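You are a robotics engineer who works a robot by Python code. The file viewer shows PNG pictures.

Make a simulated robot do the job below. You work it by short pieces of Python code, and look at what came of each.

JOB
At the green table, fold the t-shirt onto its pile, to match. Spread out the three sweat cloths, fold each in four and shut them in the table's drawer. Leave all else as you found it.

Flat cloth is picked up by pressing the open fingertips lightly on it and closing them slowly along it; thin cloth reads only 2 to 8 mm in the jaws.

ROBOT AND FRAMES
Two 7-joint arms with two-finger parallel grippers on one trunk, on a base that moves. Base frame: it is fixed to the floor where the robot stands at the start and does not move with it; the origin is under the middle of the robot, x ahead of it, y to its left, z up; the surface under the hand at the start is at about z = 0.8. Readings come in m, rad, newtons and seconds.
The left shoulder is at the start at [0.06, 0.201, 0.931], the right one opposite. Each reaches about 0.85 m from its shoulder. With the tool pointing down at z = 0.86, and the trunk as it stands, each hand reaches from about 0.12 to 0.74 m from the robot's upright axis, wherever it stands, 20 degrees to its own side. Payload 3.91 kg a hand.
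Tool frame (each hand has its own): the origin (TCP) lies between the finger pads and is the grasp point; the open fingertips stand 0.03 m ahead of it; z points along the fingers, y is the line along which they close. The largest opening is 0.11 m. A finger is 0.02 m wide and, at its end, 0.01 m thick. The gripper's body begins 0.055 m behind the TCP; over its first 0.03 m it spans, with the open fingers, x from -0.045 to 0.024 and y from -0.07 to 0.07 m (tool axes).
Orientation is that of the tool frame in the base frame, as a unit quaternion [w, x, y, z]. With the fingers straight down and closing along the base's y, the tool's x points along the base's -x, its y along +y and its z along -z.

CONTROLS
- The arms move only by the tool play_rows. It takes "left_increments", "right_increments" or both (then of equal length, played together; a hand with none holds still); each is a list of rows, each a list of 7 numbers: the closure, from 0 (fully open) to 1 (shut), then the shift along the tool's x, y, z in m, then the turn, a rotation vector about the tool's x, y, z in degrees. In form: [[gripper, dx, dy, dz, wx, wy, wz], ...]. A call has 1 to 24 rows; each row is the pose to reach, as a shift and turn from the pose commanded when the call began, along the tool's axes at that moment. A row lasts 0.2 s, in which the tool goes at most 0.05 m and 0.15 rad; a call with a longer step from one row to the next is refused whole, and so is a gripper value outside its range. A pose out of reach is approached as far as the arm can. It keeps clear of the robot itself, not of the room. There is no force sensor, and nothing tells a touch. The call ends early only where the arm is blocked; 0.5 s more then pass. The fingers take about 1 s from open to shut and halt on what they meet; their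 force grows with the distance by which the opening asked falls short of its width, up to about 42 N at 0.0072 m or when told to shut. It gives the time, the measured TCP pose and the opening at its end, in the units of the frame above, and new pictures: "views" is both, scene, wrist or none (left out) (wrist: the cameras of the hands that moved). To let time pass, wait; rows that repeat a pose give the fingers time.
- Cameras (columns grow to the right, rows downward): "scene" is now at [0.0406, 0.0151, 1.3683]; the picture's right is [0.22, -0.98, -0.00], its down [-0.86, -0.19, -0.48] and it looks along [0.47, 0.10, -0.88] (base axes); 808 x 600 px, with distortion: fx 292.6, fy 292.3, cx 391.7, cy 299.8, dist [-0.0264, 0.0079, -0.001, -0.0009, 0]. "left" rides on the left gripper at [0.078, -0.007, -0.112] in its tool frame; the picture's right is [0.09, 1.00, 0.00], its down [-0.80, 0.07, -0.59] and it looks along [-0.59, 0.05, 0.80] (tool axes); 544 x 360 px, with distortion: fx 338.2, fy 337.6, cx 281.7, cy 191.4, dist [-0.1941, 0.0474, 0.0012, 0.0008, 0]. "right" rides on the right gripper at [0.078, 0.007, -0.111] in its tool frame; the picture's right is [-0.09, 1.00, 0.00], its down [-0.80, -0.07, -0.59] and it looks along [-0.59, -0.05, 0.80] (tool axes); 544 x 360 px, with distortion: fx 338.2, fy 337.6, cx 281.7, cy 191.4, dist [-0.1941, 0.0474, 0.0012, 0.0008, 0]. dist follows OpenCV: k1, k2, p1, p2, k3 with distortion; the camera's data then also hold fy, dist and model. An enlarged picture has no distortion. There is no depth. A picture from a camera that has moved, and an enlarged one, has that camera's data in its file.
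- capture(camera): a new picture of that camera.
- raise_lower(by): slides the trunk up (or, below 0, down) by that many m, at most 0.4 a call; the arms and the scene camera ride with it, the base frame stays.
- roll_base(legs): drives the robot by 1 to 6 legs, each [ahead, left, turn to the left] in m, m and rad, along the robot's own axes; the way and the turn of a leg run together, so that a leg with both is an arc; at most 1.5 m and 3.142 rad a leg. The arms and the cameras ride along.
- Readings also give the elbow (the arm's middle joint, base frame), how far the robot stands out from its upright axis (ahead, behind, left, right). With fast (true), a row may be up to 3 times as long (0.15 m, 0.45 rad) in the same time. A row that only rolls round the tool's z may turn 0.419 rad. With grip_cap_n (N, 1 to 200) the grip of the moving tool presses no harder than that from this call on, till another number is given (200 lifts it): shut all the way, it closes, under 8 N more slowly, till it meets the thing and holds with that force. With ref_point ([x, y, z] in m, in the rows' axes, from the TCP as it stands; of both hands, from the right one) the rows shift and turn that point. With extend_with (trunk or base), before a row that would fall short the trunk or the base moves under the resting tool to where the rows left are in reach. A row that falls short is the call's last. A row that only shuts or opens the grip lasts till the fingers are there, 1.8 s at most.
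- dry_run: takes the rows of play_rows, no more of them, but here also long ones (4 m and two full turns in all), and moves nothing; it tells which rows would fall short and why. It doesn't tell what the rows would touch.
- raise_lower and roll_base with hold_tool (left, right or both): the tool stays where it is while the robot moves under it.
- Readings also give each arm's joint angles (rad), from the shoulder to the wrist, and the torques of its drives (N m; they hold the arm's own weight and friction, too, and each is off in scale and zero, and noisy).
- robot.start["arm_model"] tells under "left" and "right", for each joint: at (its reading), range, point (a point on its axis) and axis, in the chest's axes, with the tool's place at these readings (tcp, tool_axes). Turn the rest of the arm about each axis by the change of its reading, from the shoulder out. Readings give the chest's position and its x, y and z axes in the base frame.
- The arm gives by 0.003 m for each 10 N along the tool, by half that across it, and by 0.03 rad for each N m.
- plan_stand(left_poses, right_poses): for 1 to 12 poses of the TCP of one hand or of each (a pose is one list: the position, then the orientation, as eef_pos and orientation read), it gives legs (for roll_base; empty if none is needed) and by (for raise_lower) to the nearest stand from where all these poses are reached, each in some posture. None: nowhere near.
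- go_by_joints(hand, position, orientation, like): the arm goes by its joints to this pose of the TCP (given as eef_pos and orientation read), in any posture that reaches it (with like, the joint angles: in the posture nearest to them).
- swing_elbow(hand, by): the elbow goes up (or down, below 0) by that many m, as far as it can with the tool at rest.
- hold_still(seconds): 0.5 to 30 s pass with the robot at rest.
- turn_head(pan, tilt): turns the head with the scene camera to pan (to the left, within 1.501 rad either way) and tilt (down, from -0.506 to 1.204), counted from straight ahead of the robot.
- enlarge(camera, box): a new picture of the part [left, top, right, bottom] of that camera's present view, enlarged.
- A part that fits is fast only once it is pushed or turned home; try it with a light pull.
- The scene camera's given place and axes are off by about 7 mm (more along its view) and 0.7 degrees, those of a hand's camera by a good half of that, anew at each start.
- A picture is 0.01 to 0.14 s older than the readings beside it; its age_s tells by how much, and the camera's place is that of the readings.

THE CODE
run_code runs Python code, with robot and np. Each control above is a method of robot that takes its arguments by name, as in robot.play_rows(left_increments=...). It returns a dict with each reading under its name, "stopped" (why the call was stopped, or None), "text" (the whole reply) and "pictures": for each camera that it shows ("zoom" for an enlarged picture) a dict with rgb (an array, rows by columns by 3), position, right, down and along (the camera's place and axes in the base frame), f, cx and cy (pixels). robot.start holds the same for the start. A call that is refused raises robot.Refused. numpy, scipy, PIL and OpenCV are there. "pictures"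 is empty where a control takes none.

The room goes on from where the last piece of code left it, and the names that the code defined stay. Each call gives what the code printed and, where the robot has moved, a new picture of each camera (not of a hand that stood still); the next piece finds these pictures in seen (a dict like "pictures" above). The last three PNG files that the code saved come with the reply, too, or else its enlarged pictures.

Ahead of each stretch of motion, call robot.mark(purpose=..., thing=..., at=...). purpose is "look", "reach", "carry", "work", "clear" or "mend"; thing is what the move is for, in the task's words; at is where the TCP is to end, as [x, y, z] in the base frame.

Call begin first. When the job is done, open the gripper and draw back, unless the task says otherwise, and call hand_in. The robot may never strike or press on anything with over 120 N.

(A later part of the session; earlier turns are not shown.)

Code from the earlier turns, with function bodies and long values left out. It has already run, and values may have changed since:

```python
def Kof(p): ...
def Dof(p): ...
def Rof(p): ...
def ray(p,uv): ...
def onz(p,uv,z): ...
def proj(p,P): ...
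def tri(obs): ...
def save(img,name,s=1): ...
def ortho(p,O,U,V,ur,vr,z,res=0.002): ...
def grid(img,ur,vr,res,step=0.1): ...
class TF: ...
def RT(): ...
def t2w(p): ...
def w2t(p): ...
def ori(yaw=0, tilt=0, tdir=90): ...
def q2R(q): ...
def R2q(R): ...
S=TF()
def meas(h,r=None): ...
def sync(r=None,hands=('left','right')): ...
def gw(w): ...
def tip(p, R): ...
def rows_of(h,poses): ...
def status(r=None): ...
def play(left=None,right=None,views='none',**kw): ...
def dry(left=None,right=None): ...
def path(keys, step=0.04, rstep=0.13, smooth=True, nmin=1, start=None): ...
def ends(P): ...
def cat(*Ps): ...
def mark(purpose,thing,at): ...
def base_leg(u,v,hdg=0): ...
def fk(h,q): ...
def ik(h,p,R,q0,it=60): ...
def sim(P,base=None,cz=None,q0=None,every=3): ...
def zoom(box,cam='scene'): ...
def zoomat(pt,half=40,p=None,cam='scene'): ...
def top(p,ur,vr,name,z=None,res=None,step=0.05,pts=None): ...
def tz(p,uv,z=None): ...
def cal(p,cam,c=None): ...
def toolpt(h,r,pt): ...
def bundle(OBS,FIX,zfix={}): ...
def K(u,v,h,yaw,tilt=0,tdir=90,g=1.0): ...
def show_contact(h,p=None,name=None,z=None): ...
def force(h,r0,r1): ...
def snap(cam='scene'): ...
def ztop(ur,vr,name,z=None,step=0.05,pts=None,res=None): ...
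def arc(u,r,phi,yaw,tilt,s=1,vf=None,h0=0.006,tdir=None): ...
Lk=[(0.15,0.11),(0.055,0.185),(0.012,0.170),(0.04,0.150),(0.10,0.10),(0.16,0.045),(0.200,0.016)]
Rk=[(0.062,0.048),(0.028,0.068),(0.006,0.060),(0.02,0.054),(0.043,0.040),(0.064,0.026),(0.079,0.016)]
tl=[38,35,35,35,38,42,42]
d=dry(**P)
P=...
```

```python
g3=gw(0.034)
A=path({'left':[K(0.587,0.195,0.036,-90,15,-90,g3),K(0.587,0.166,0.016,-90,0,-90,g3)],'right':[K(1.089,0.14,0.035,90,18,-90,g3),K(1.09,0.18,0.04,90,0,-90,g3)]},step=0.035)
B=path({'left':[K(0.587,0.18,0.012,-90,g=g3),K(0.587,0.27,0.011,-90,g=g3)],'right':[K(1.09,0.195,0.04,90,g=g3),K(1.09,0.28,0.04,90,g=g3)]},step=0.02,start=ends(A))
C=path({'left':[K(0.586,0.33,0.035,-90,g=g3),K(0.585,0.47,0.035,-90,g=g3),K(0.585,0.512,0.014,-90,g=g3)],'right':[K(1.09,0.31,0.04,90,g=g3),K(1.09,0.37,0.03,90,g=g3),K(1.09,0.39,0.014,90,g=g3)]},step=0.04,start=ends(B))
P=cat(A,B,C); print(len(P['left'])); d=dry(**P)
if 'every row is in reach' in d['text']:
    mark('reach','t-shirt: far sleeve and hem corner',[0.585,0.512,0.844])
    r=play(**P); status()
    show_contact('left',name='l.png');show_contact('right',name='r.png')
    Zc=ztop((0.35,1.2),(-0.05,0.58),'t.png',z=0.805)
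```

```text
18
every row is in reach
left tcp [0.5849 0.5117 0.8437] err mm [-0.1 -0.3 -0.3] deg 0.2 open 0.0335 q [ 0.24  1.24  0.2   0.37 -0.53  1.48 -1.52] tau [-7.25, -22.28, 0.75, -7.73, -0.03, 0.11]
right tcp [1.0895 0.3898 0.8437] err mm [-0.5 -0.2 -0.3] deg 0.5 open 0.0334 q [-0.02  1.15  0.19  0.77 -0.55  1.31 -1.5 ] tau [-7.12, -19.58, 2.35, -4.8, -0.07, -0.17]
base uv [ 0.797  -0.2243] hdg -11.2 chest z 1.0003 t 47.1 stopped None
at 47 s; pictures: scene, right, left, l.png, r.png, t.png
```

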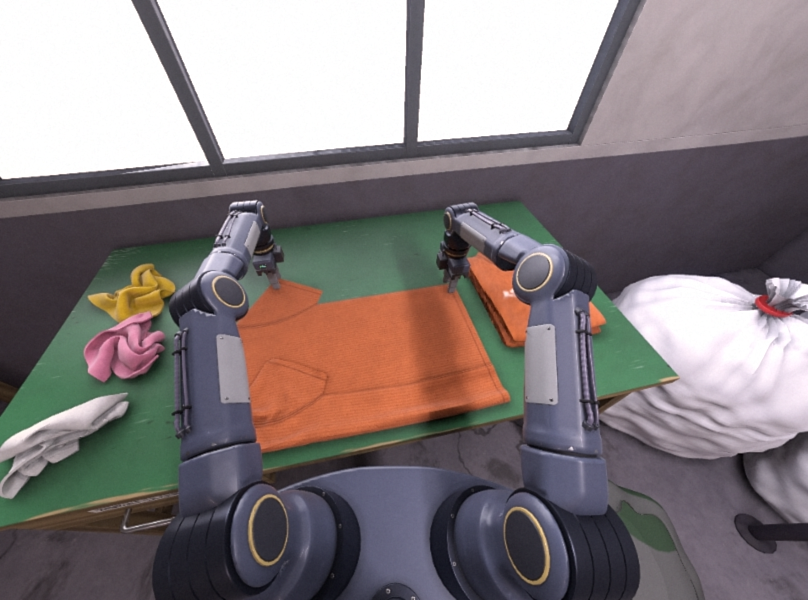

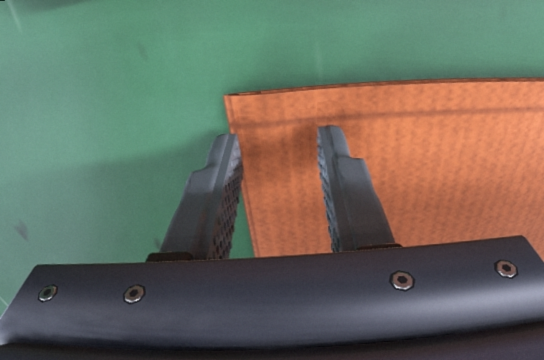

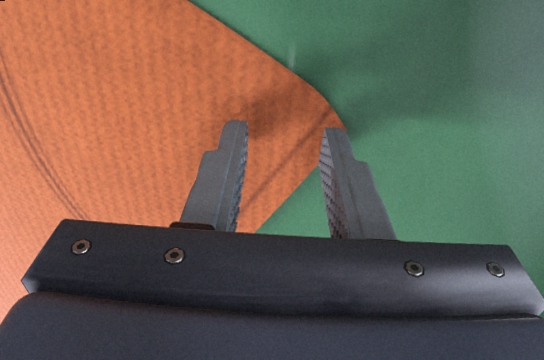

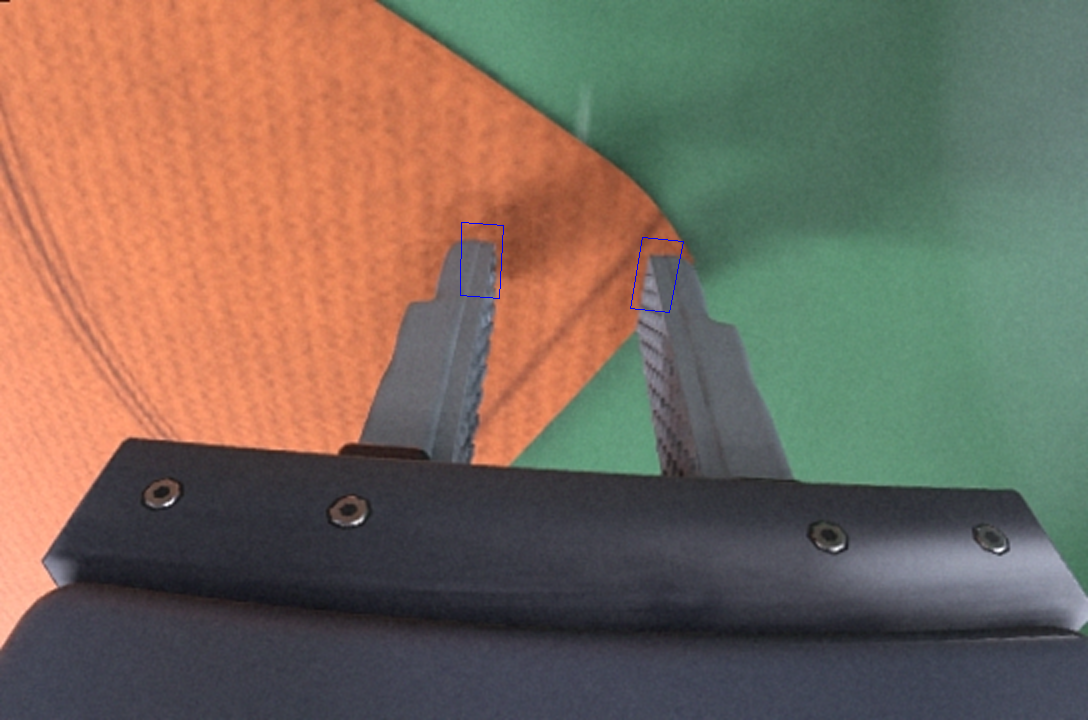

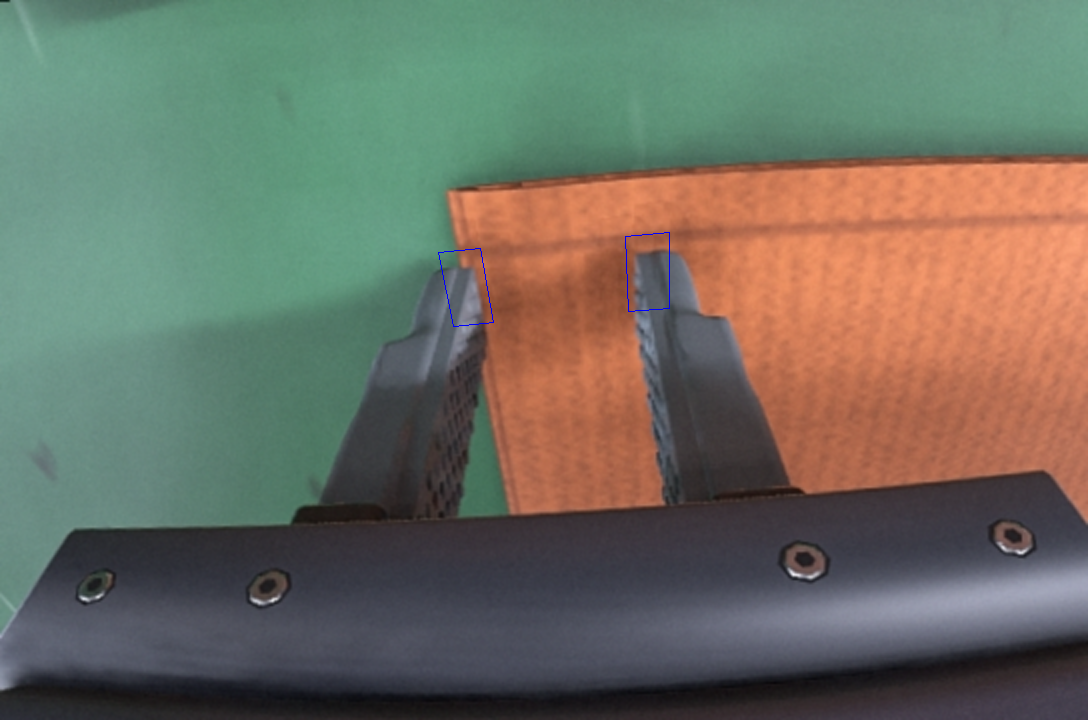

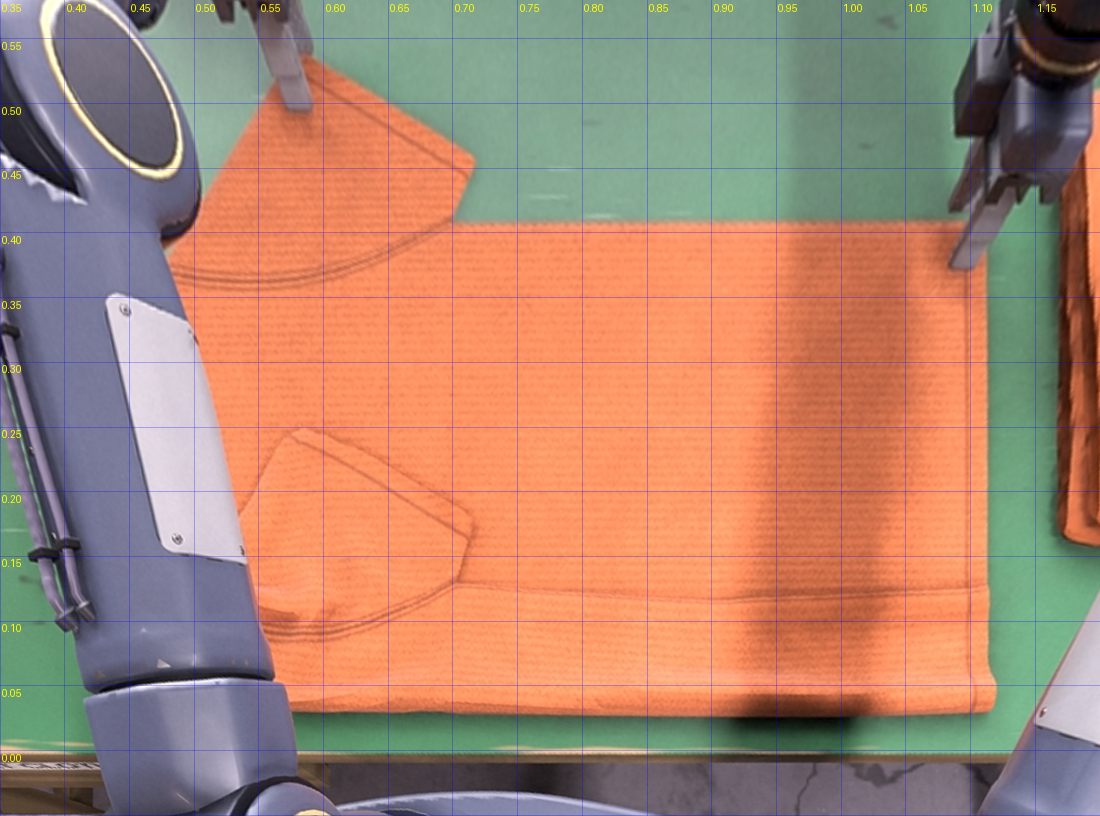

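```python
def pinch_rows(u,v,yaw,w0,shift,h=-0.0015,n=7,tilt=0,tdir=90,ndown=2,h0=0.014):
    # down onto the cloth, then close slowly while the centre moves by shift (du,dv)
    rows=[K(u,v,h0+(h-h0)*(i+1)/ndown,yaw,tilt,tdir,gw(w0)) for i in range(ndown)]
    rows.append(K(u+shift[0]*0.02,v+shift[1]*0.02,h,yaw,tilt,tdir,gw(w0)))
    for i in range(1,n+1):
        f=i/n; fs=min(1,f*1.0)
        rows.append(K(u+shift[0]*fs,v+shift[1]*fs,h,yaw,tilt,tdir,gw(w0*(1-f))))
    rows.append(rows[-1]); rows.append(rows[-1])
    return rows
r0=S.last
mark('reach','t-shirt: far sleeve and hem corner',[0.585,0.5,0.83])
P={'left':pinch_rows(0.585,0.515,-90,0.034,(0,-0.0135)),'right':pinch_rows(1.092,0.391,90,0.034,(0,-0.0135))}
r=play(**P); status(); print(force('left',r0,r),force('right',r0,r))
Zl=zoom([180,60,400,210],'left');Zr=zoom([180,60,400,210],'right')
```

```text
left tcp [0.5849 0.5033 0.8324] err mm [-0.1  1.8  3.9] deg 0.4 open 0.0043 q [ 0.26  1.18  0.2   0.52 -0.53  1.39 -1.48] tau [-5.01, -16.83, 0.53, -5.39, -0.03, 0.67]
right tcp [1.0915 0.3793 0.8319] err mm [-0.5  1.8  3.4] deg 0.4 open 0.0031 q [ 0.    1.12  0.18  0.87 -0.55  1.23 -1.49] tau [-4.92, -15.8, 1.33, -3.37, -0.02, 0.28]
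base uv [ 0.797  -0.2241] hdg -11.2 chest z 1.0003 t 49.6 stopped None
[2.0853 0.3044 8.3079] [1.5095 0.83   6.341 ]
at 50 s; pictures: scene, right, left, 082_zoom.png, 083_zoom.png
```

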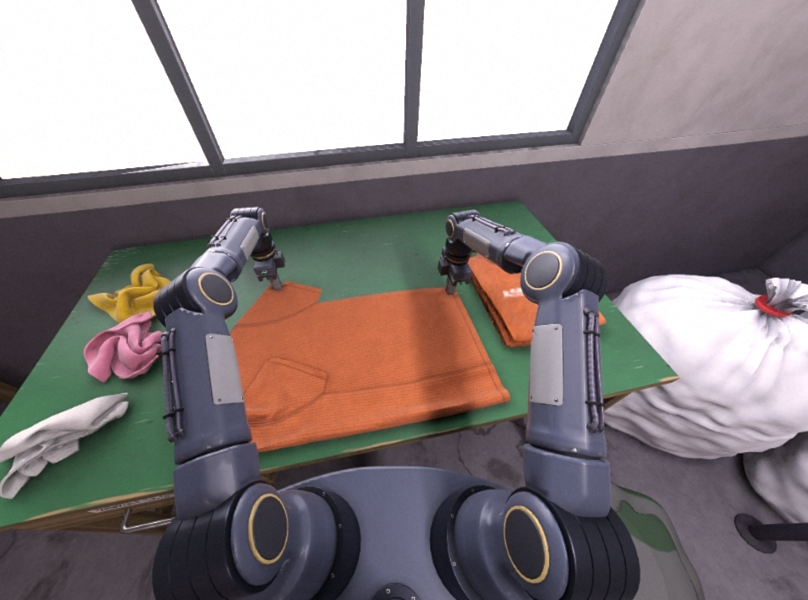

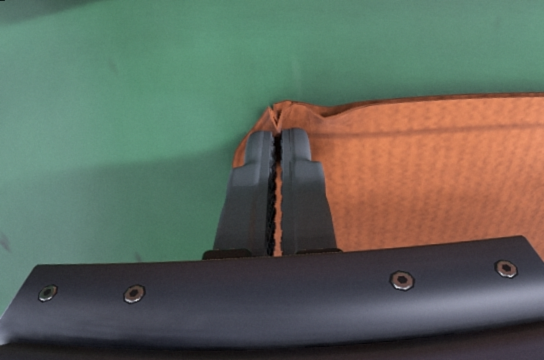

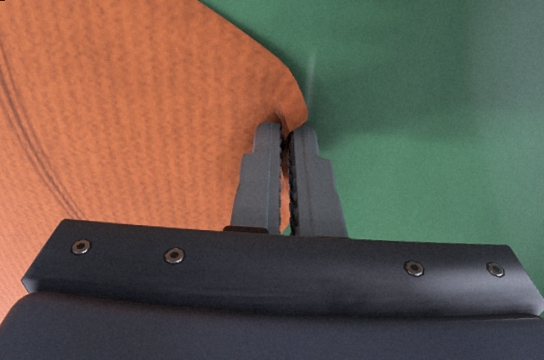

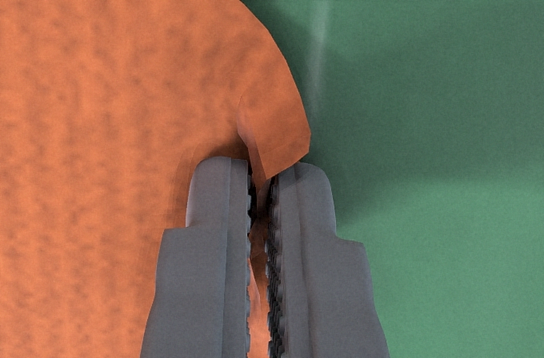

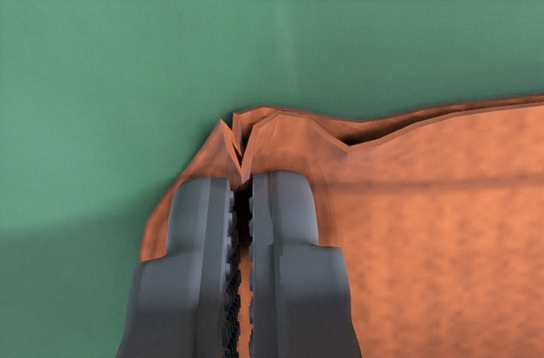

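```python
Lk=[(0.485,0.025),(0.40,0.115),(0.315,0.176),(0.225,0.112)]
Rk=[(0.373,0.012),(0.342,0.045),(0.310,0.063),(0.279,0.043)]
tl=[0,4,12,22]
P=path({'left':[K(0.585,v,h,-90,t,90) for (v,h),t in zip(Lk,tl)],'right':[K(1.090,v,h,90,t,90) for (v,h),t in zip(Rk,tl)]},step=0.028)
print(len(P['left'])); d=dry(**P)
if 'every row is in reach' in d['text']:
    mark('work','t-shirt: fold the far side in',[0.585,0.11,0.85])
    r=play(**P); status()
    Zc=ztop((0.35,1.2),(-0.05,0.58),'t.png',z=0.805)
fin=path({'left':[K(0.585,0.127,0.026,-90,42,90)],'right':[K(1.09,0.247,0.016,90,42,90)]})
sim(fin,base=(0.99,-0.30,0),every=4)
```

```text
14
every row is in reach
left tcp [0.5852 0.2136 0.9405] err mm [ 0.2 -0.1  0.7] deg 0.2 open 0.0042 q [ 0.3   0.01  0.19  2.21 -0.69  0.58 -1.03] tau [-2.12, -7.2, 1.76, -7.65, 0.01, -0.12]
right tcp [1.0899 0.2678 0.8709] err mm [-0.1  0.   0.1] deg 0.3 open 0.0028 q [ 0.03  0.59  0.1   1.78 -0.72  0.5  -1.2 ] tau [-4.96, -13.11, 2.58, -4.52, -0.18, -0.52]
base uv [ 0.797  -0.2241] hdg -11.2 chest z 1.0003 t 53.2 stopped None
left 0 [0.585 0.187 0.917] [ 0.59  0.32  0.18  1.8  -0.32  0.48 -1.84] elbow [ 0.62 -0.16  1.28] 
left 3 [0.585 0.107 0.848] [ 1.38  0.4   0.75  2.21 -0.17 -0.12 -2.3 ] elbow [ 0.56 -0.22  1.25] 
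right 0 [1.09  0.258 0.863] [-0.38  0.74 -0.16  1.73 -0.87  0.43 -0.61] elbow [ 1.2  -0.03  1.26] 
right 3 [1.09  0.227 0.838] [-1.09  1.21 -1.11  2.02 -0.87 -0.4  -0.06] elbow [ 0.97 -0.1   1.21]
at 54 s; pictures: scene, right, left, t.png
```

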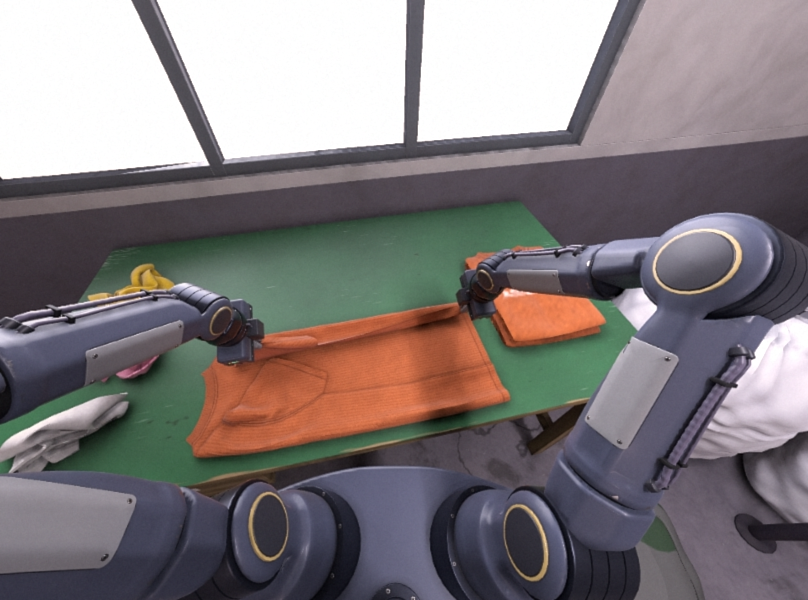

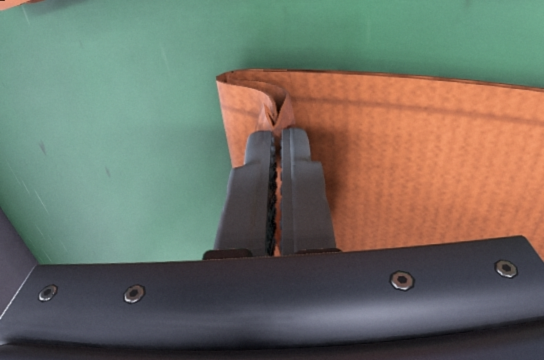

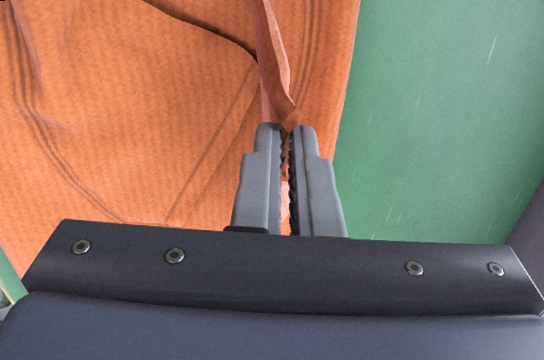

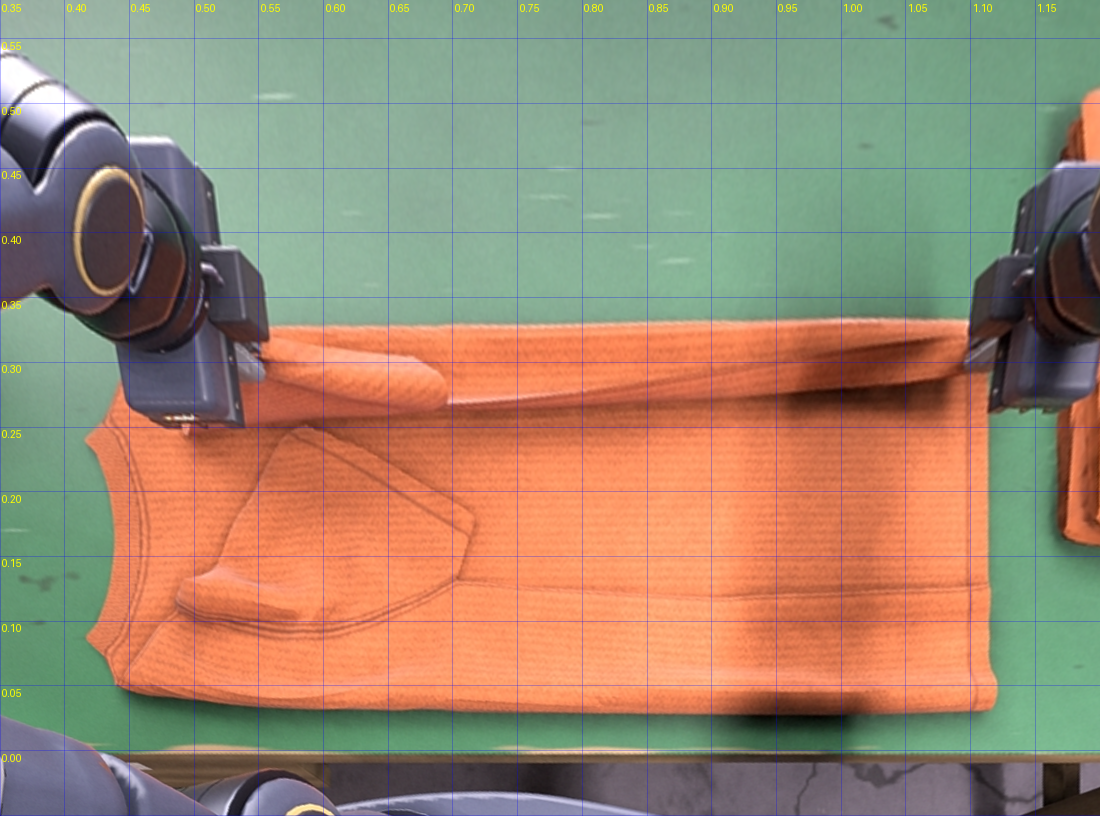

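```python
mark('work','t-shirt: fold the far side in',[0.585,0.11,0.85])
r=robot.roll_base(legs=[base_leg(0.99,-0.30,0)],hold_tool='both'); S.last=r; status(); sync(r)
assert not r['stopped']
P=path({'left':[K(0.585,0.17,0.062,-90,30,90),K(0.585,0.128,0.028,-90,35,90)],'right':[K(1.089,0.262,0.028,90,28,90),K(1.089,0.247,0.016,90,32,90)]},step=0.022)
sim(P,every=2); d=dry(**P)
```

```text
left tcp [0.5848 0.2124 0.9391] err mm [-0.2 -1.4 -0.7] deg 0.1 open 0.0042 q [ 0.53  0.36  0.19  1.62 -0.36  0.7  -1.78] tau [-3.46, -14.74, 2.55, -8.03, 0.14, -0.36]
right tcp [1.0901 0.2674 0.8708] err mm [ 0.1 -0.3 -0. ] deg 0.0 open 0.0028 q [-0.29  0.75 -0.03  1.62 -0.76  0.6  -0.77] tau [-5.05, -14.23, 2.28, -4.66, -0.22, -0.4]
base uv [ 0.9923 -0.3023] hdg -0.1 chest z 1.0002 t 58.7 stopped None
left 0 [0.585 0.198 0.926] [ 0.56  0.35  0.19  1.7  -0.36  0.6  -1.8 ] elbow [ 0.62 -0.15  1.28] 
left 2 [0.585 0.17  0.901] [ 0.66  0.31  0.21  1.87 -0.31  0.4  -1.88] elbow [ 0.62 -0.16  1.28] 
left 4 [0.585 0.141 0.876] [ 0.81  0.3   0.29  2.01 -0.24  0.21 -2.01] elbow [ 0.61 -0.18  1.28] 
left 6 [0.585 0.111 0.853] [ 1.08  0.32  0.48  2.13 -0.19  0.04 -2.17] elbow [ 0.59 -0.19  1.27] 
right 0 [1.09  0.263 0.867] [-0.31  0.76 -0.06  1.65 -0.79  0.55 -0.73] elbow [ 1.21 -0.02  1.26] 
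right 2 [1.089 0.253 0.859] [-0.38  0.75 -0.15  1.73 -0.88  0.44 -0.6 ] elbow [ 1.2  -0.03  1.26] 
right 4 [1.089 0.243 0.85 ] [-0.49  0.76 -0.28  1.81 -0.98  0.31 -0.44] elbow [ 1.18 -0.04  1.27] 
right 6 [1.089 0.231 0.841] [-0.65  0.81 -0.49  1.89 -1.09  0.15 -0.25] elbow [ 1.13 -0.05  1.27] 
every row is in reach
at 59 s; pictures: scene
```

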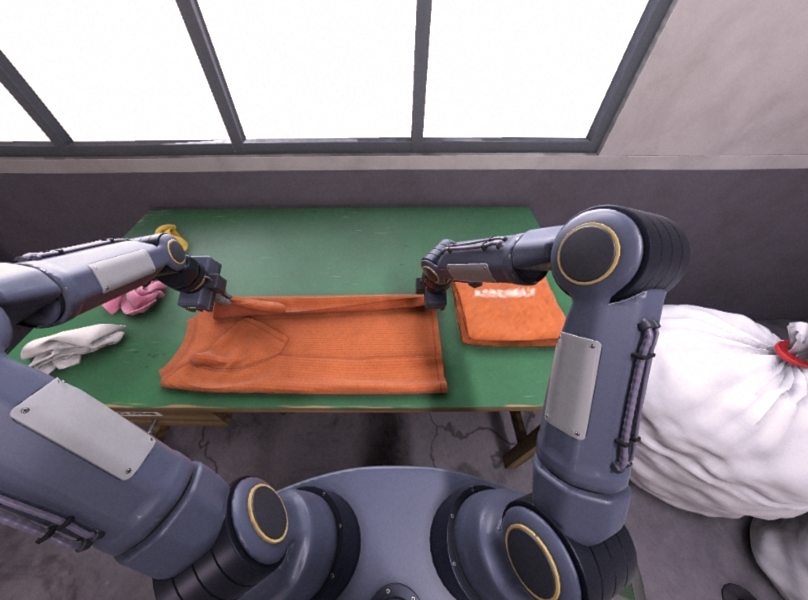

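```python
r=play(**P); status()
Zc=ztop((0.35,1.2),(-0.05,0.45),'t.png',z=0.81)
```

```text
left tcp [0.5849 0.1104 0.8523] err mm [-0.1 -0.4 -0.3] deg 0.1 open 0.0042 q [ 1.12  0.31  0.51  2.15 -0.18  0.04 -2.18] tau [-2.49, -12.38, 2.08, -6.06, 0.03, -0.34]
right tcp [1.089  0.2311 0.8413] err mm [ 0.  -0.  -0.1] deg 0.2 open 0.0028 q [-0.66  0.8  -0.5   1.9  -1.09  0.15 -0.24] tau [-4.9, -11.88, -0.14, -4.33, -0.13, -0.26]
base uv [ 0.9922 -0.3023] hdg -0.1 chest z 1.0003 t 61.2 stopped None
at 62 s; pictures: scene, right, left, t.png
```

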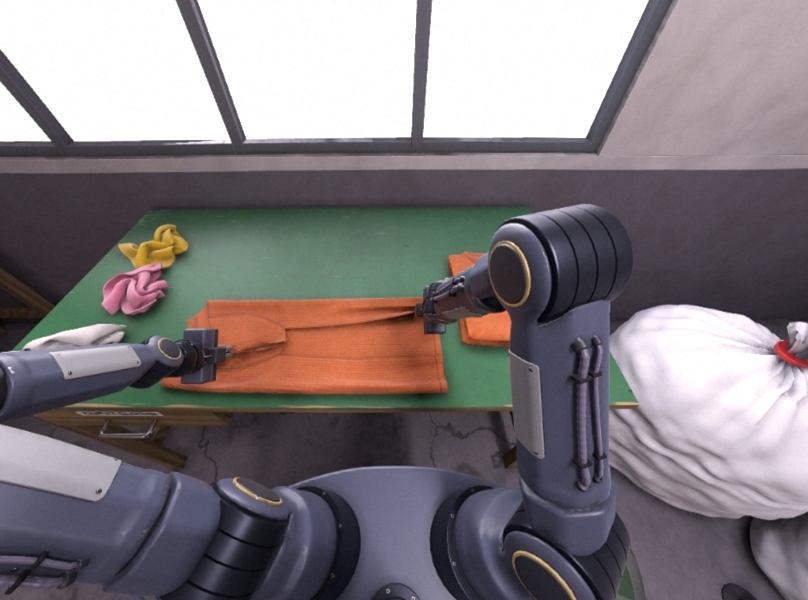

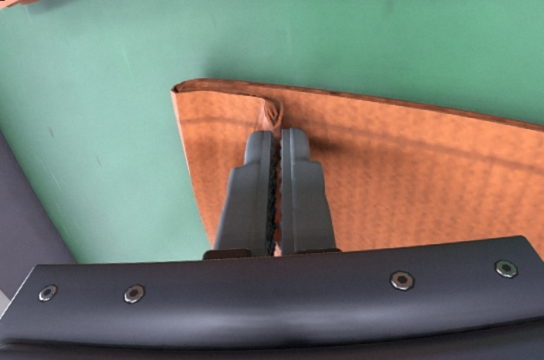

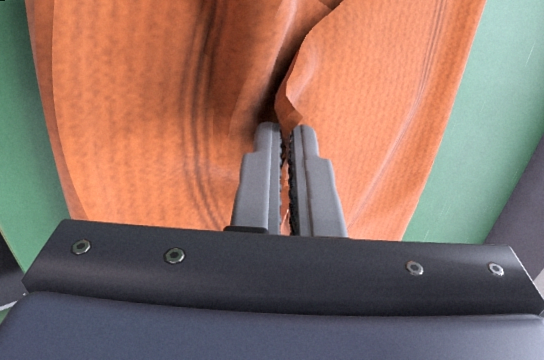

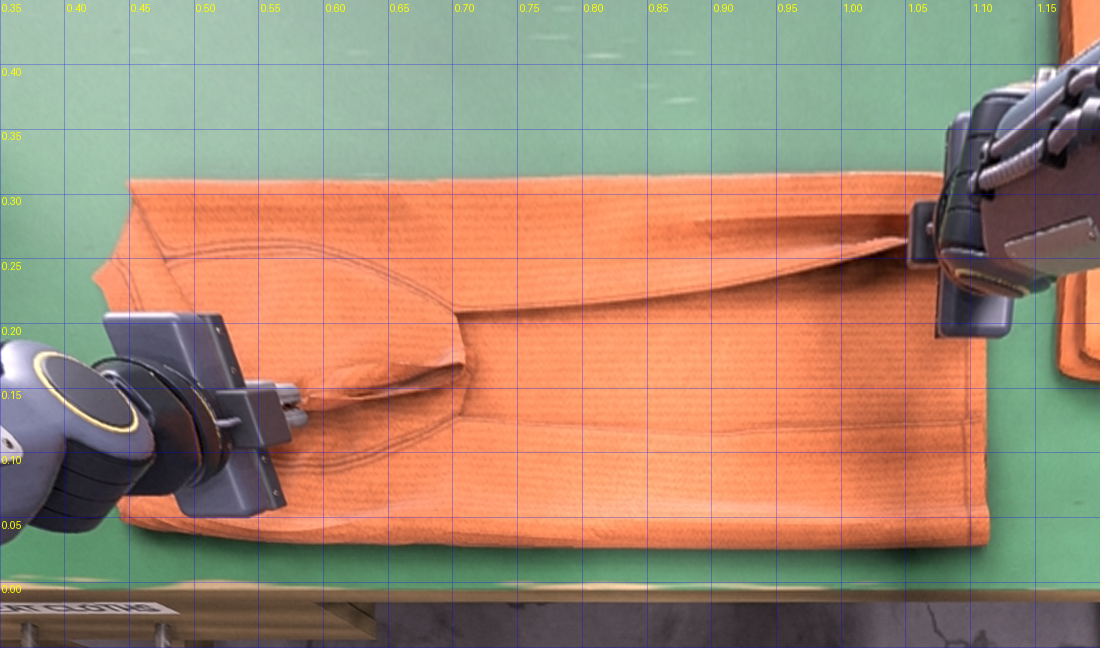

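```python
mark('clear','t-shirt: far side',[0.585,0.06,0.86])
def seq(u,yaw,v0,h0,t0,s,tdir):
    return [K(u,v0+s*dv,h0+dh,yaw,t0*ft,tdir,gw(w)) for dv,dh,ft,w in
      [(0.006,0,1,0),(0.012,0,1,0),(0.014,0.001,1,0.010),(0.016,0.002,0.95,0.018),(0.022,0.002,0.8,0.018),(0.034,0.001,0.62,0.018),(0.048,0,0.44,0.018),(0.064,0,0.26,0.018),(0.075,0.012,0.1,0.018)]]
P={'left':seq(0.585,-90,0.128,0.026,35,-1,90),'right':seq(1.089,90,0.247,0.016,32,-1,90)}
r=play(**P); status()
Zc=ztop((0.35,1.2),(-0.05,0.45),'t.png',z=0.81)
```

```text
left tcp [0.5856 0.0513 0.8677] err mm [ 0.6  0.2 -0.2] deg 0.3 open 0.0182 q [ 0.66  0.23  0.14  2.   -0.46  0.73 -1.79] tau [-3.06, -12.5, 1.81, -6.29, 0.06, 0.03]
right tcp [1.0892 0.17   0.8577] err mm [ 0.2 -0.3 -0.3] deg 0.2 open 0.0178 q [-0.22  0.69  0.1   1.74 -0.57  0.84 -0.87] tau [-3.94, -12.96, 2.63, -3.77, 0.04, -0.09]
base uv [ 0.9922 -0.3023] hdg -0.1 chest z 1.0002 t 64.9 stopped None
at 65 s; pictures: scene, right, left, t.png
```

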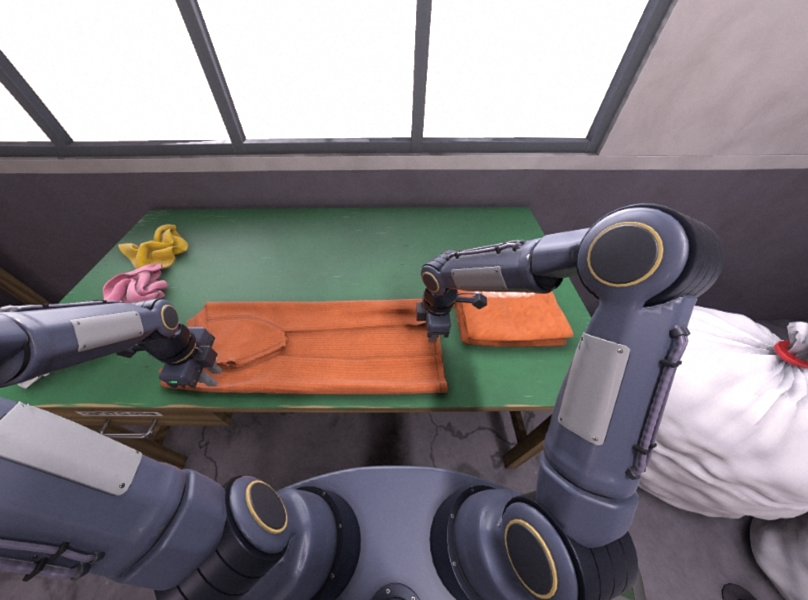

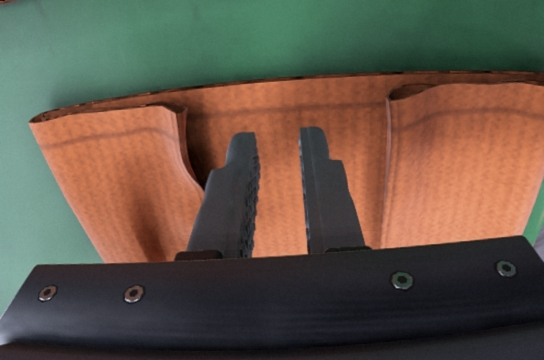

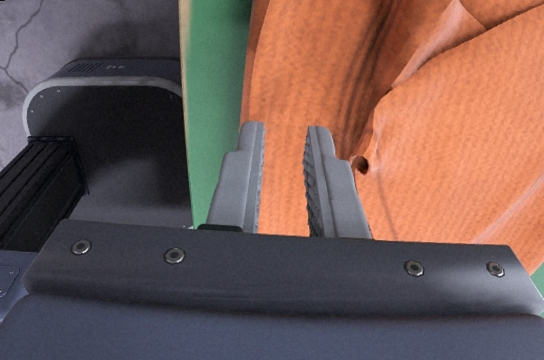

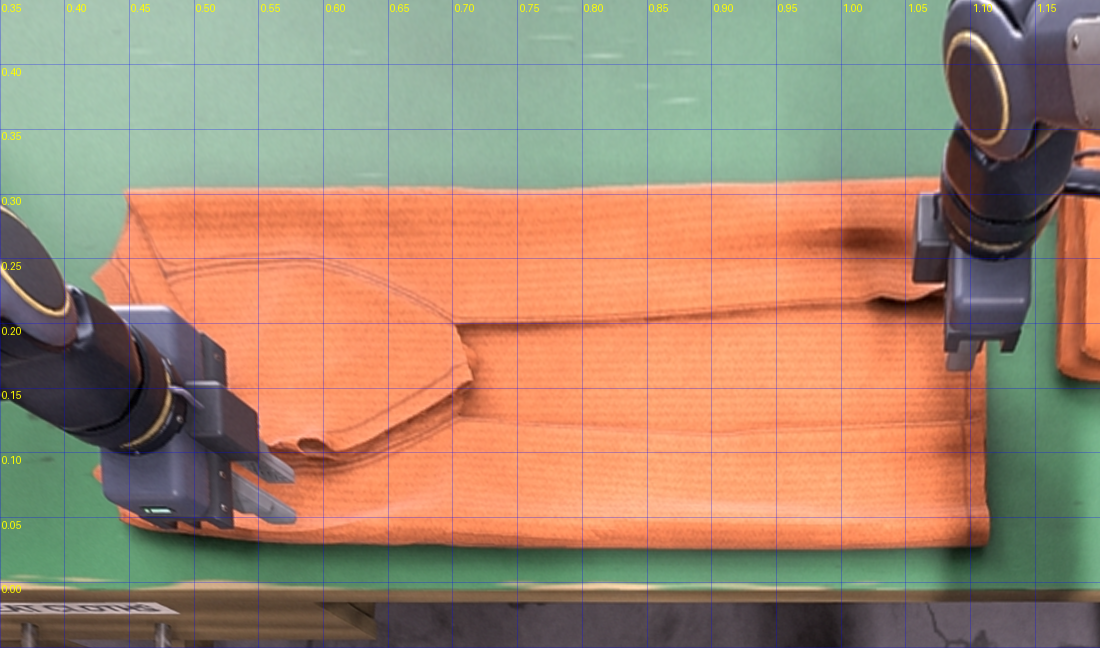

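```python
g4=gw(0.04)
P=path({'left':[K(0.66,0.085,0.07,-78,0,180,0.8),K(0.98,0.28,0.07,-15,3,180,g4),K(1.095,0.297,0.024,0,5,180,g4)],
        'right':[K(1.09,0.15,0.05,75,0,180,0.8),K(1.095,0.06,0.05,15,3,180,g4),K(1.095,0.041,0.024,0,5,180,g4)]},step=0.045,rstep=0.14)
print(len(P['left'])); sim(P,every=20); d=dry(**P)
if 'every row is in reach' in d['text']:
    mark('reach','t-shirt: hem corners',[1.095,0.297,0.854])
    r=play(**P); status()
    show_contact('left',name='l.png',z=0.806);show_contact('right',name='r.png',z=0.806)
    Zc=ztop((0.35,1.2),(-0.05,0.45),'t.png',z=0.807)
```

```text
14
left 0 [0.62  0.066 0.887] [ 0.54  0.24  0.16  1.97 -0.48  0.83 -1.56] elbow [ 0.64 -0.18  1.3 ] 
left 13 [1.098 0.297 0.854] [-0.53  1.44  0.03  0.45 -0.4   1.49  0.62] elbow [0.94 0.04 1.1 ] 
right 0 [1.089 0.161 0.871] [-0.24  0.67  0.09  1.74 -0.52  0.89 -0.78] elbow [ 1.24 -0.04  1.27] 
right 13 [1.098 0.041 0.854] [-0.51  0.48 -0.22  2.18 -0.27  0.59  0.53] elbow [ 1.23 -0.11  1.31] 
every row is in reach
left tcp [1.0979 0.2974 0.854 ] err mm [0.3 0.4 0.1] deg 0.3 open 0.0402 q [-0.54  1.42  0.    0.5  -0.38  1.47  0.63] tau [-6.95, -22.31, 0.69, -8.72, 0.06, 0.31]
right tcp [1.0981 0.0409 0.854 ] err mm [ 0.5 -0.1  0.1] deg 0.2 open 0.0398 q [-0.51  0.47 -0.22  2.19 -0.28  0.59  0.54] tau [-3.13, -7.29, 1.43, -3.29, 0.06, -0.17]
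base uv [ 0.9922 -0.3023] hdg -0.1 chest z 1.0002 t 69.1 stopped None
at 69 s; pictures: scene, right, left, l.png, r.png, t.png
```

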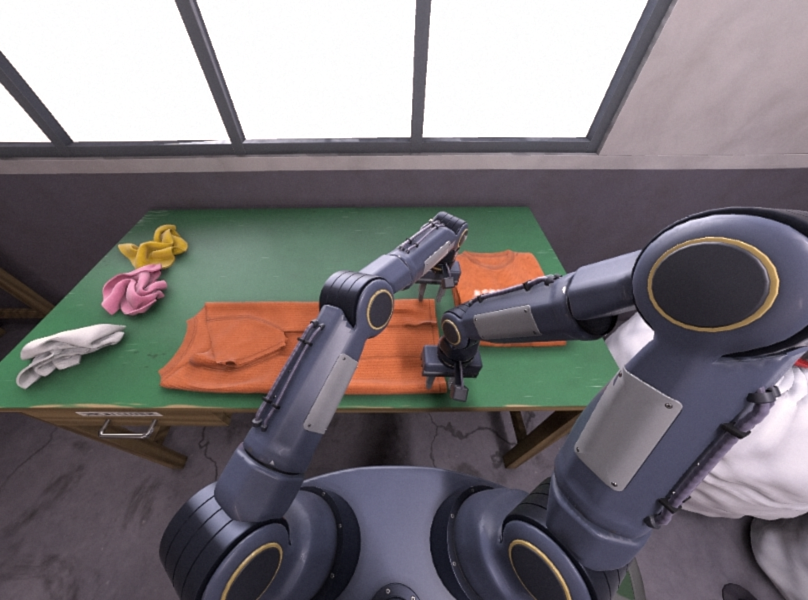

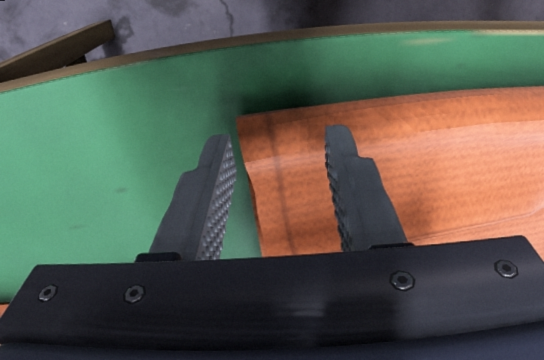

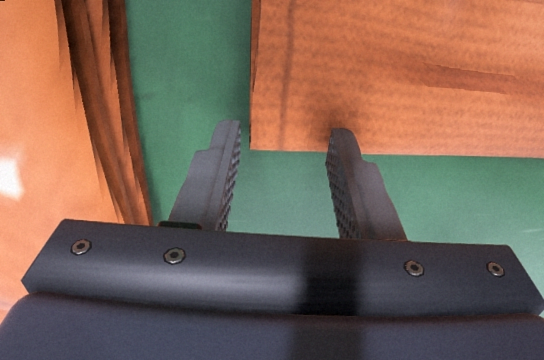

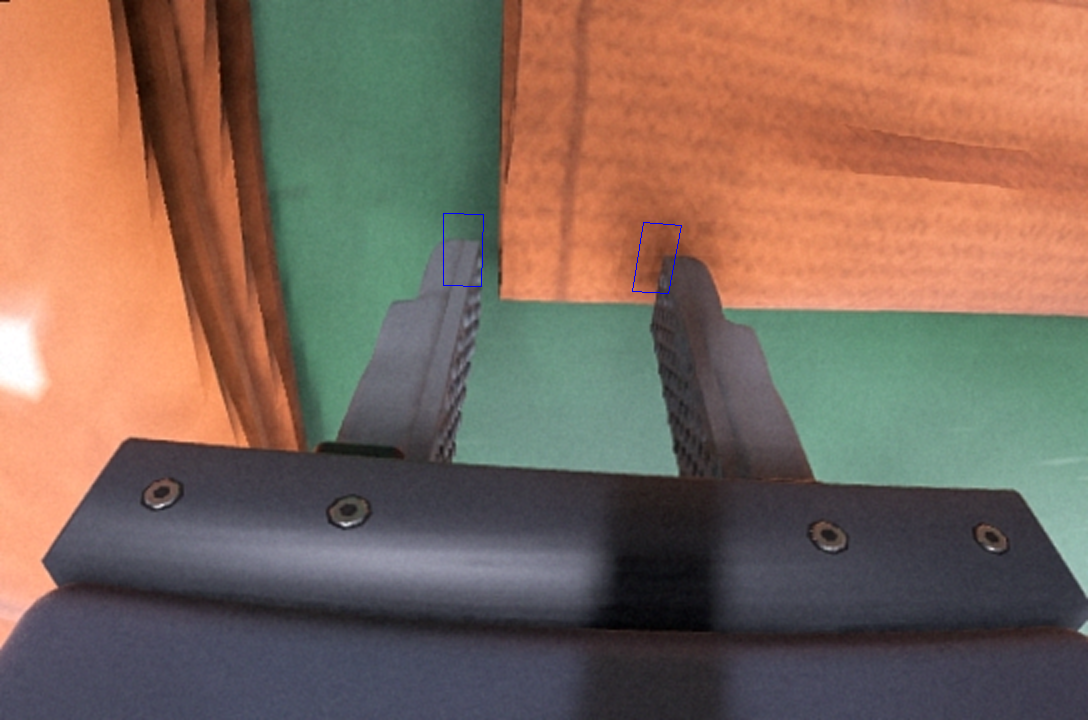

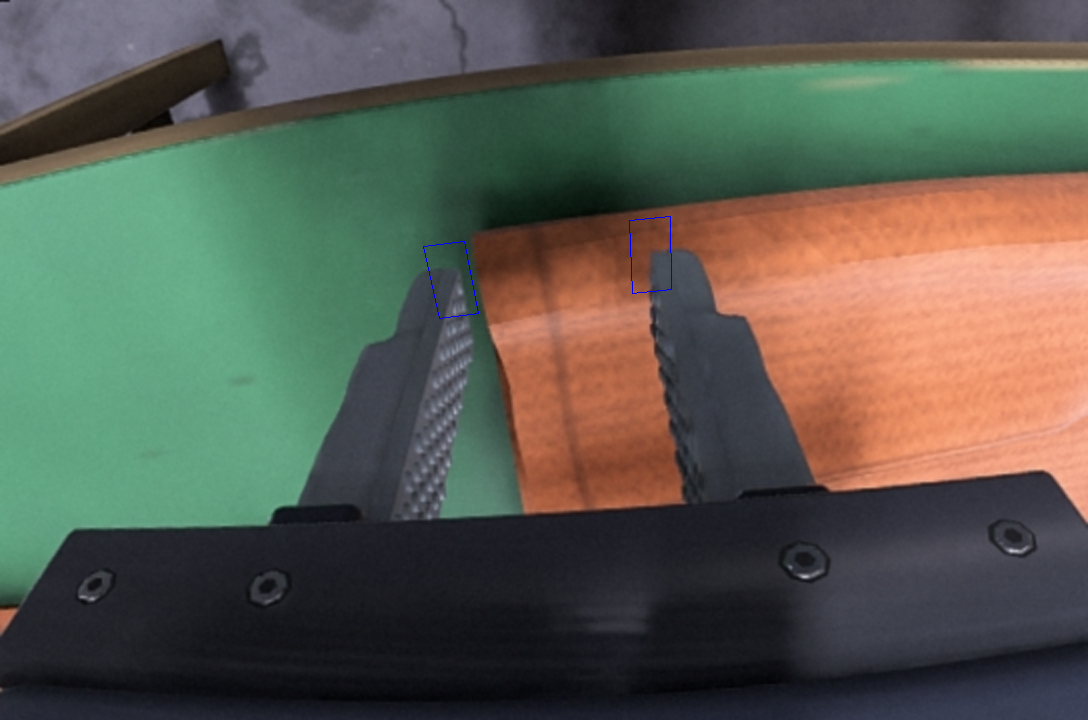

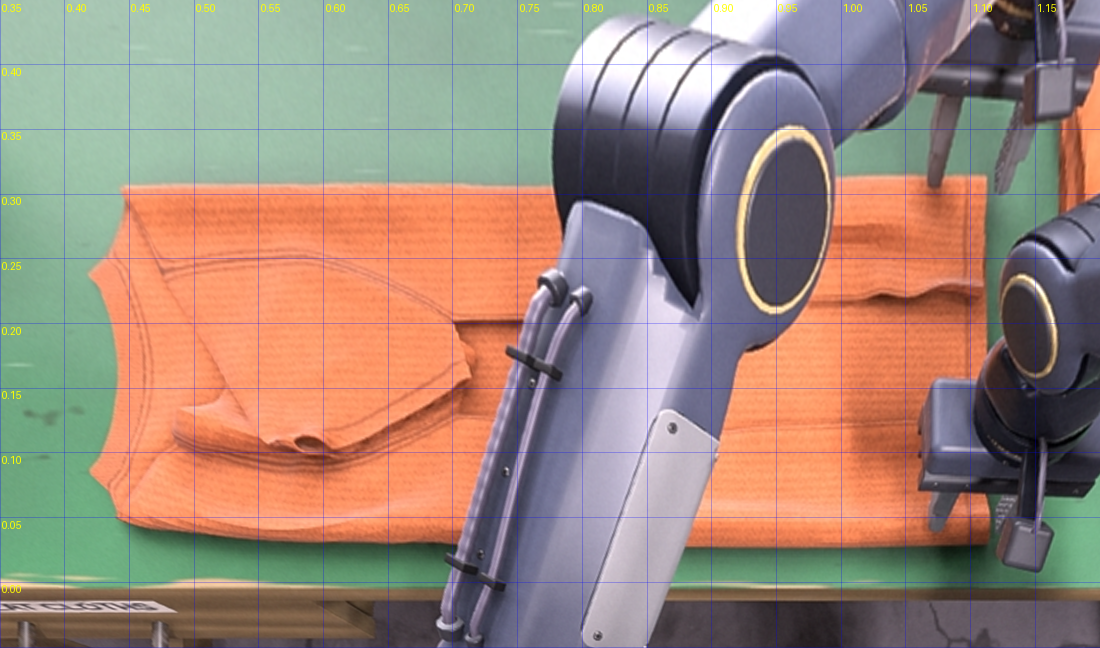

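```python
r0=S.last
mark('reach','t-shirt: hem corners',[1.08,0.297,0.83])
P={'left':pinch_rows(1.093,0.297,0,0.04,(-0.015,0),h=-0.001,tilt=5,tdir=180,h0=0.024,ndown=3),'right':pinch_rows(1.095,0.043,0,0.04,(-0.015,0),h=-0.001,tilt=5,tdir=180,h0=0.024,ndown=3)}
r=play(**P); status(); print(force('left',r0,r),force('right',r0,r))
Zl=zoom([170,30,400,200],'left');Zr=zoom([170,50,400,220],'right')
```

```text
left tcp [1.0828 0.2977 0.8331] err mm [2.2 0.7 4.2] deg 0.4 open 0.0073 q [-0.51  1.4  -0.01  0.6  -0.38  1.38  0.64] tau [-3.94, -17.63, -0.24, -6.35, -0.29, 0.34]
right tcp [1.0844 0.0435 0.8328] err mm [1.8 0.5 3.9] deg 0.3 open 0.0068 q [-0.53  0.56 -0.22  2.18 -0.27  0.51  0.57] tau [-2.93, -4.08, 1.83, -1.51, 0.26, -0.36]
base uv [ 0.9922 -0.3022] hdg -0.1 chest z 1.0003 t 71.8 stopped None
[-0.8656 -2.086   8.7068] [ 0.4313 -3.0821 11.179 ]
at 72 s; pictures: scene, right, left, 109_zoom.png, 110_zoom.png
```

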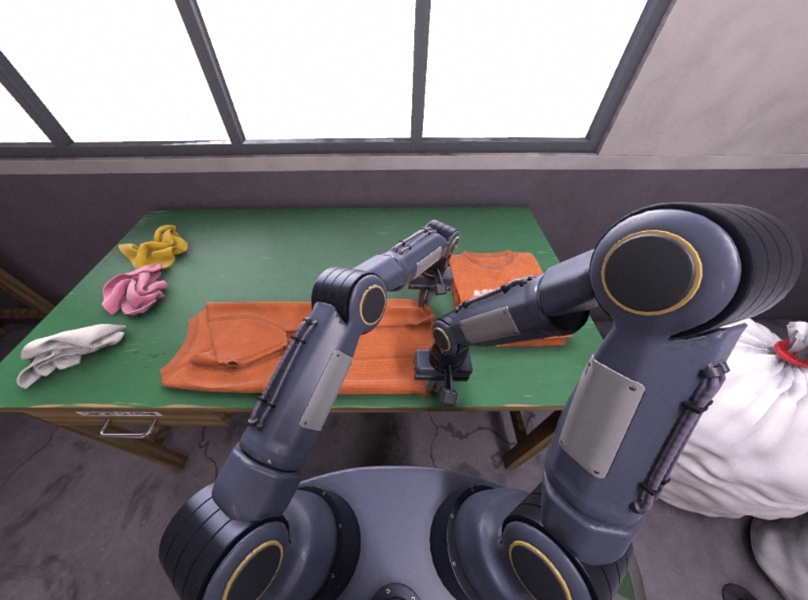

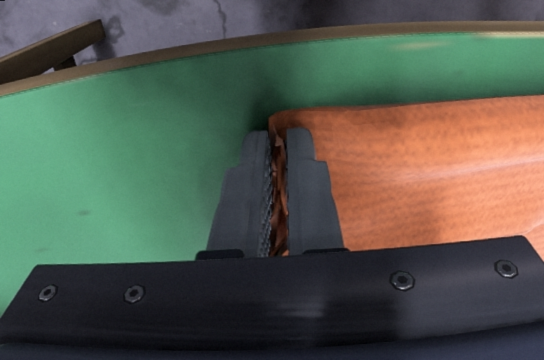

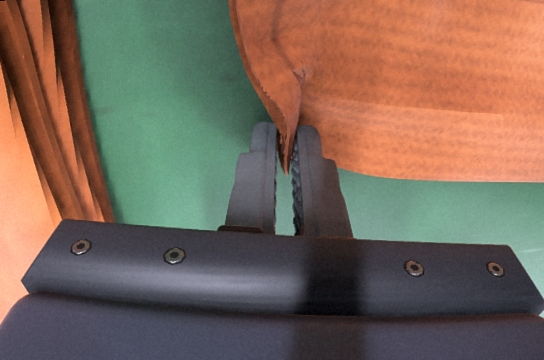

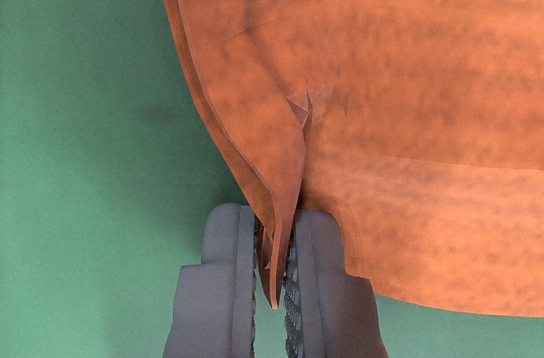

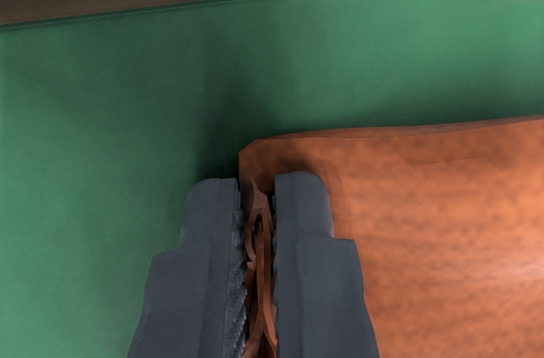

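```python
vL,vR=0.297,0.043
A=path({'left':[K(1.072,vL,0.025,0,3,180),K(1.035,vL,0.105,0,0,180),K(0.99,vL,0.17,0,6,0)],'right':[K(1.074,vR,0.025,0,3,180),K(1.035,vR,0.105,0,0,180),K(0.99,vR,0.17,0,6,0)]},step=0.028)
sh=0.37
B=path({'left':[K(0.54+sh,vL,0.095,0,22,0),K(0.47+sh,vL,0.028,0,36,0),K(0.41+sh,vL,0.028,0,10,0)],'right':[K(0.54+sh,vR,0.095,0,22,0),K(0.47+sh,vR,0.028,0,36,0),K(0.41+sh,vR,0.028,0,10,0)]},step=0.028,start=ends(A))
sim(cat(A,B),every=4); d=dry(**cat(A,B))
if 'every row is in reach' in d['text']:
    mark('work','t-shirt: fold the hem up to the collar',[0.45,vL,0.855])
    r=play(**A); status()
    Zc=zoom([140,200,540,420])
```

```text
left 0 [1.074 0.297 0.853] [-0.5   1.35  0.01  0.62 -0.37  1.39  0.61] elbow [0.91 0.05 1.12] 
left 4 [1.032 0.297 0.941] [-0.45  1.14  0.04  0.72 -0.34  1.46  0.54] elbow [0.87 0.03 1.18] 
left 8 [0.967 0.297 0.982] [-0.3   0.94  0.1   0.88 -0.25  1.4   0.42] elbow [0.8  0.02 1.22] 
left 12 [0.887 0.297 0.911] [ 0.02  0.88  0.21  1.13 -0.1   1.14  0.15] elbow [0.71 0.02 1.2 ] 
left 16 [0.812 0.297 0.852] [ 0.27  0.95  0.27  1.13 -0.02  1.1  -0.09] elbow [0.65 0.02 1.16] 
left 19 [0.775 0.297 0.858] [ 0.09  0.89  0.07  1.14 -0.26  1.11  0.07] elbow [0.7  0.02 1.19] 
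right 0 [1.076 0.043 0.853] [-0.59  0.53 -0.23  2.14 -0.27  0.61  0.62] elbow [ 1.2  -0.1   1.31] 
right 4 [1.031 0.043 0.941] [-0.78  0.43 -0.2   1.96 -0.26  0.97  0.76] elbow [ 1.21 -0.14  1.32] 
right 8 [0.967 0.043 0.982] [-0.94  0.58 -0.17  1.7  -0.28  1.26  0.92] elbow [ 1.15 -0.14  1.32] 
right 12 [0.887 0.043 0.911] [-1.05  0.99 -0.17  1.41 -0.3   1.39  1.07] elbow [ 1.03 -0.1   1.26] 
right 16 [0.812 0.043 0.852] [-1.09  1.34 -0.15  1.02 -0.29  1.57  1.12] elbow [ 0.95 -0.09  1.17] 
right 19 [0.775 0.043 0.858] [-1.04  1.2  -0.08  1.18 -0.22  1.22  1.12] elbow [ 0.98 -0.09  1.21] 
every row is in reach
left tcp [0.9872 0.297  0.9999] err mm [ 0.3 -0.   0.1] deg 0.3 open 0.0041 q [-0.39  0.97  0.06  0.79 -0.28  1.49  0.46] tau [-6.19, -19.15, 1.63, -8.48, 0.23, 0.03]
right tcp [0.9875 0.0431 1.0002] err mm [0.7 0.1 0.4] deg 0.2 open 0.0037 q [-0.91  0.47 -0.16  1.75 -0.27  1.25  0.88] tau [-2.47, -8.51, 1.15, -5.35, -0.04, 0.09]
base uv [ 0.9922 -0.3023] hdg -0.1 chest z 1.0002 t 74.6 stopped None
at 75 s; pictures: scene, right, left, 114_zoom.png
```

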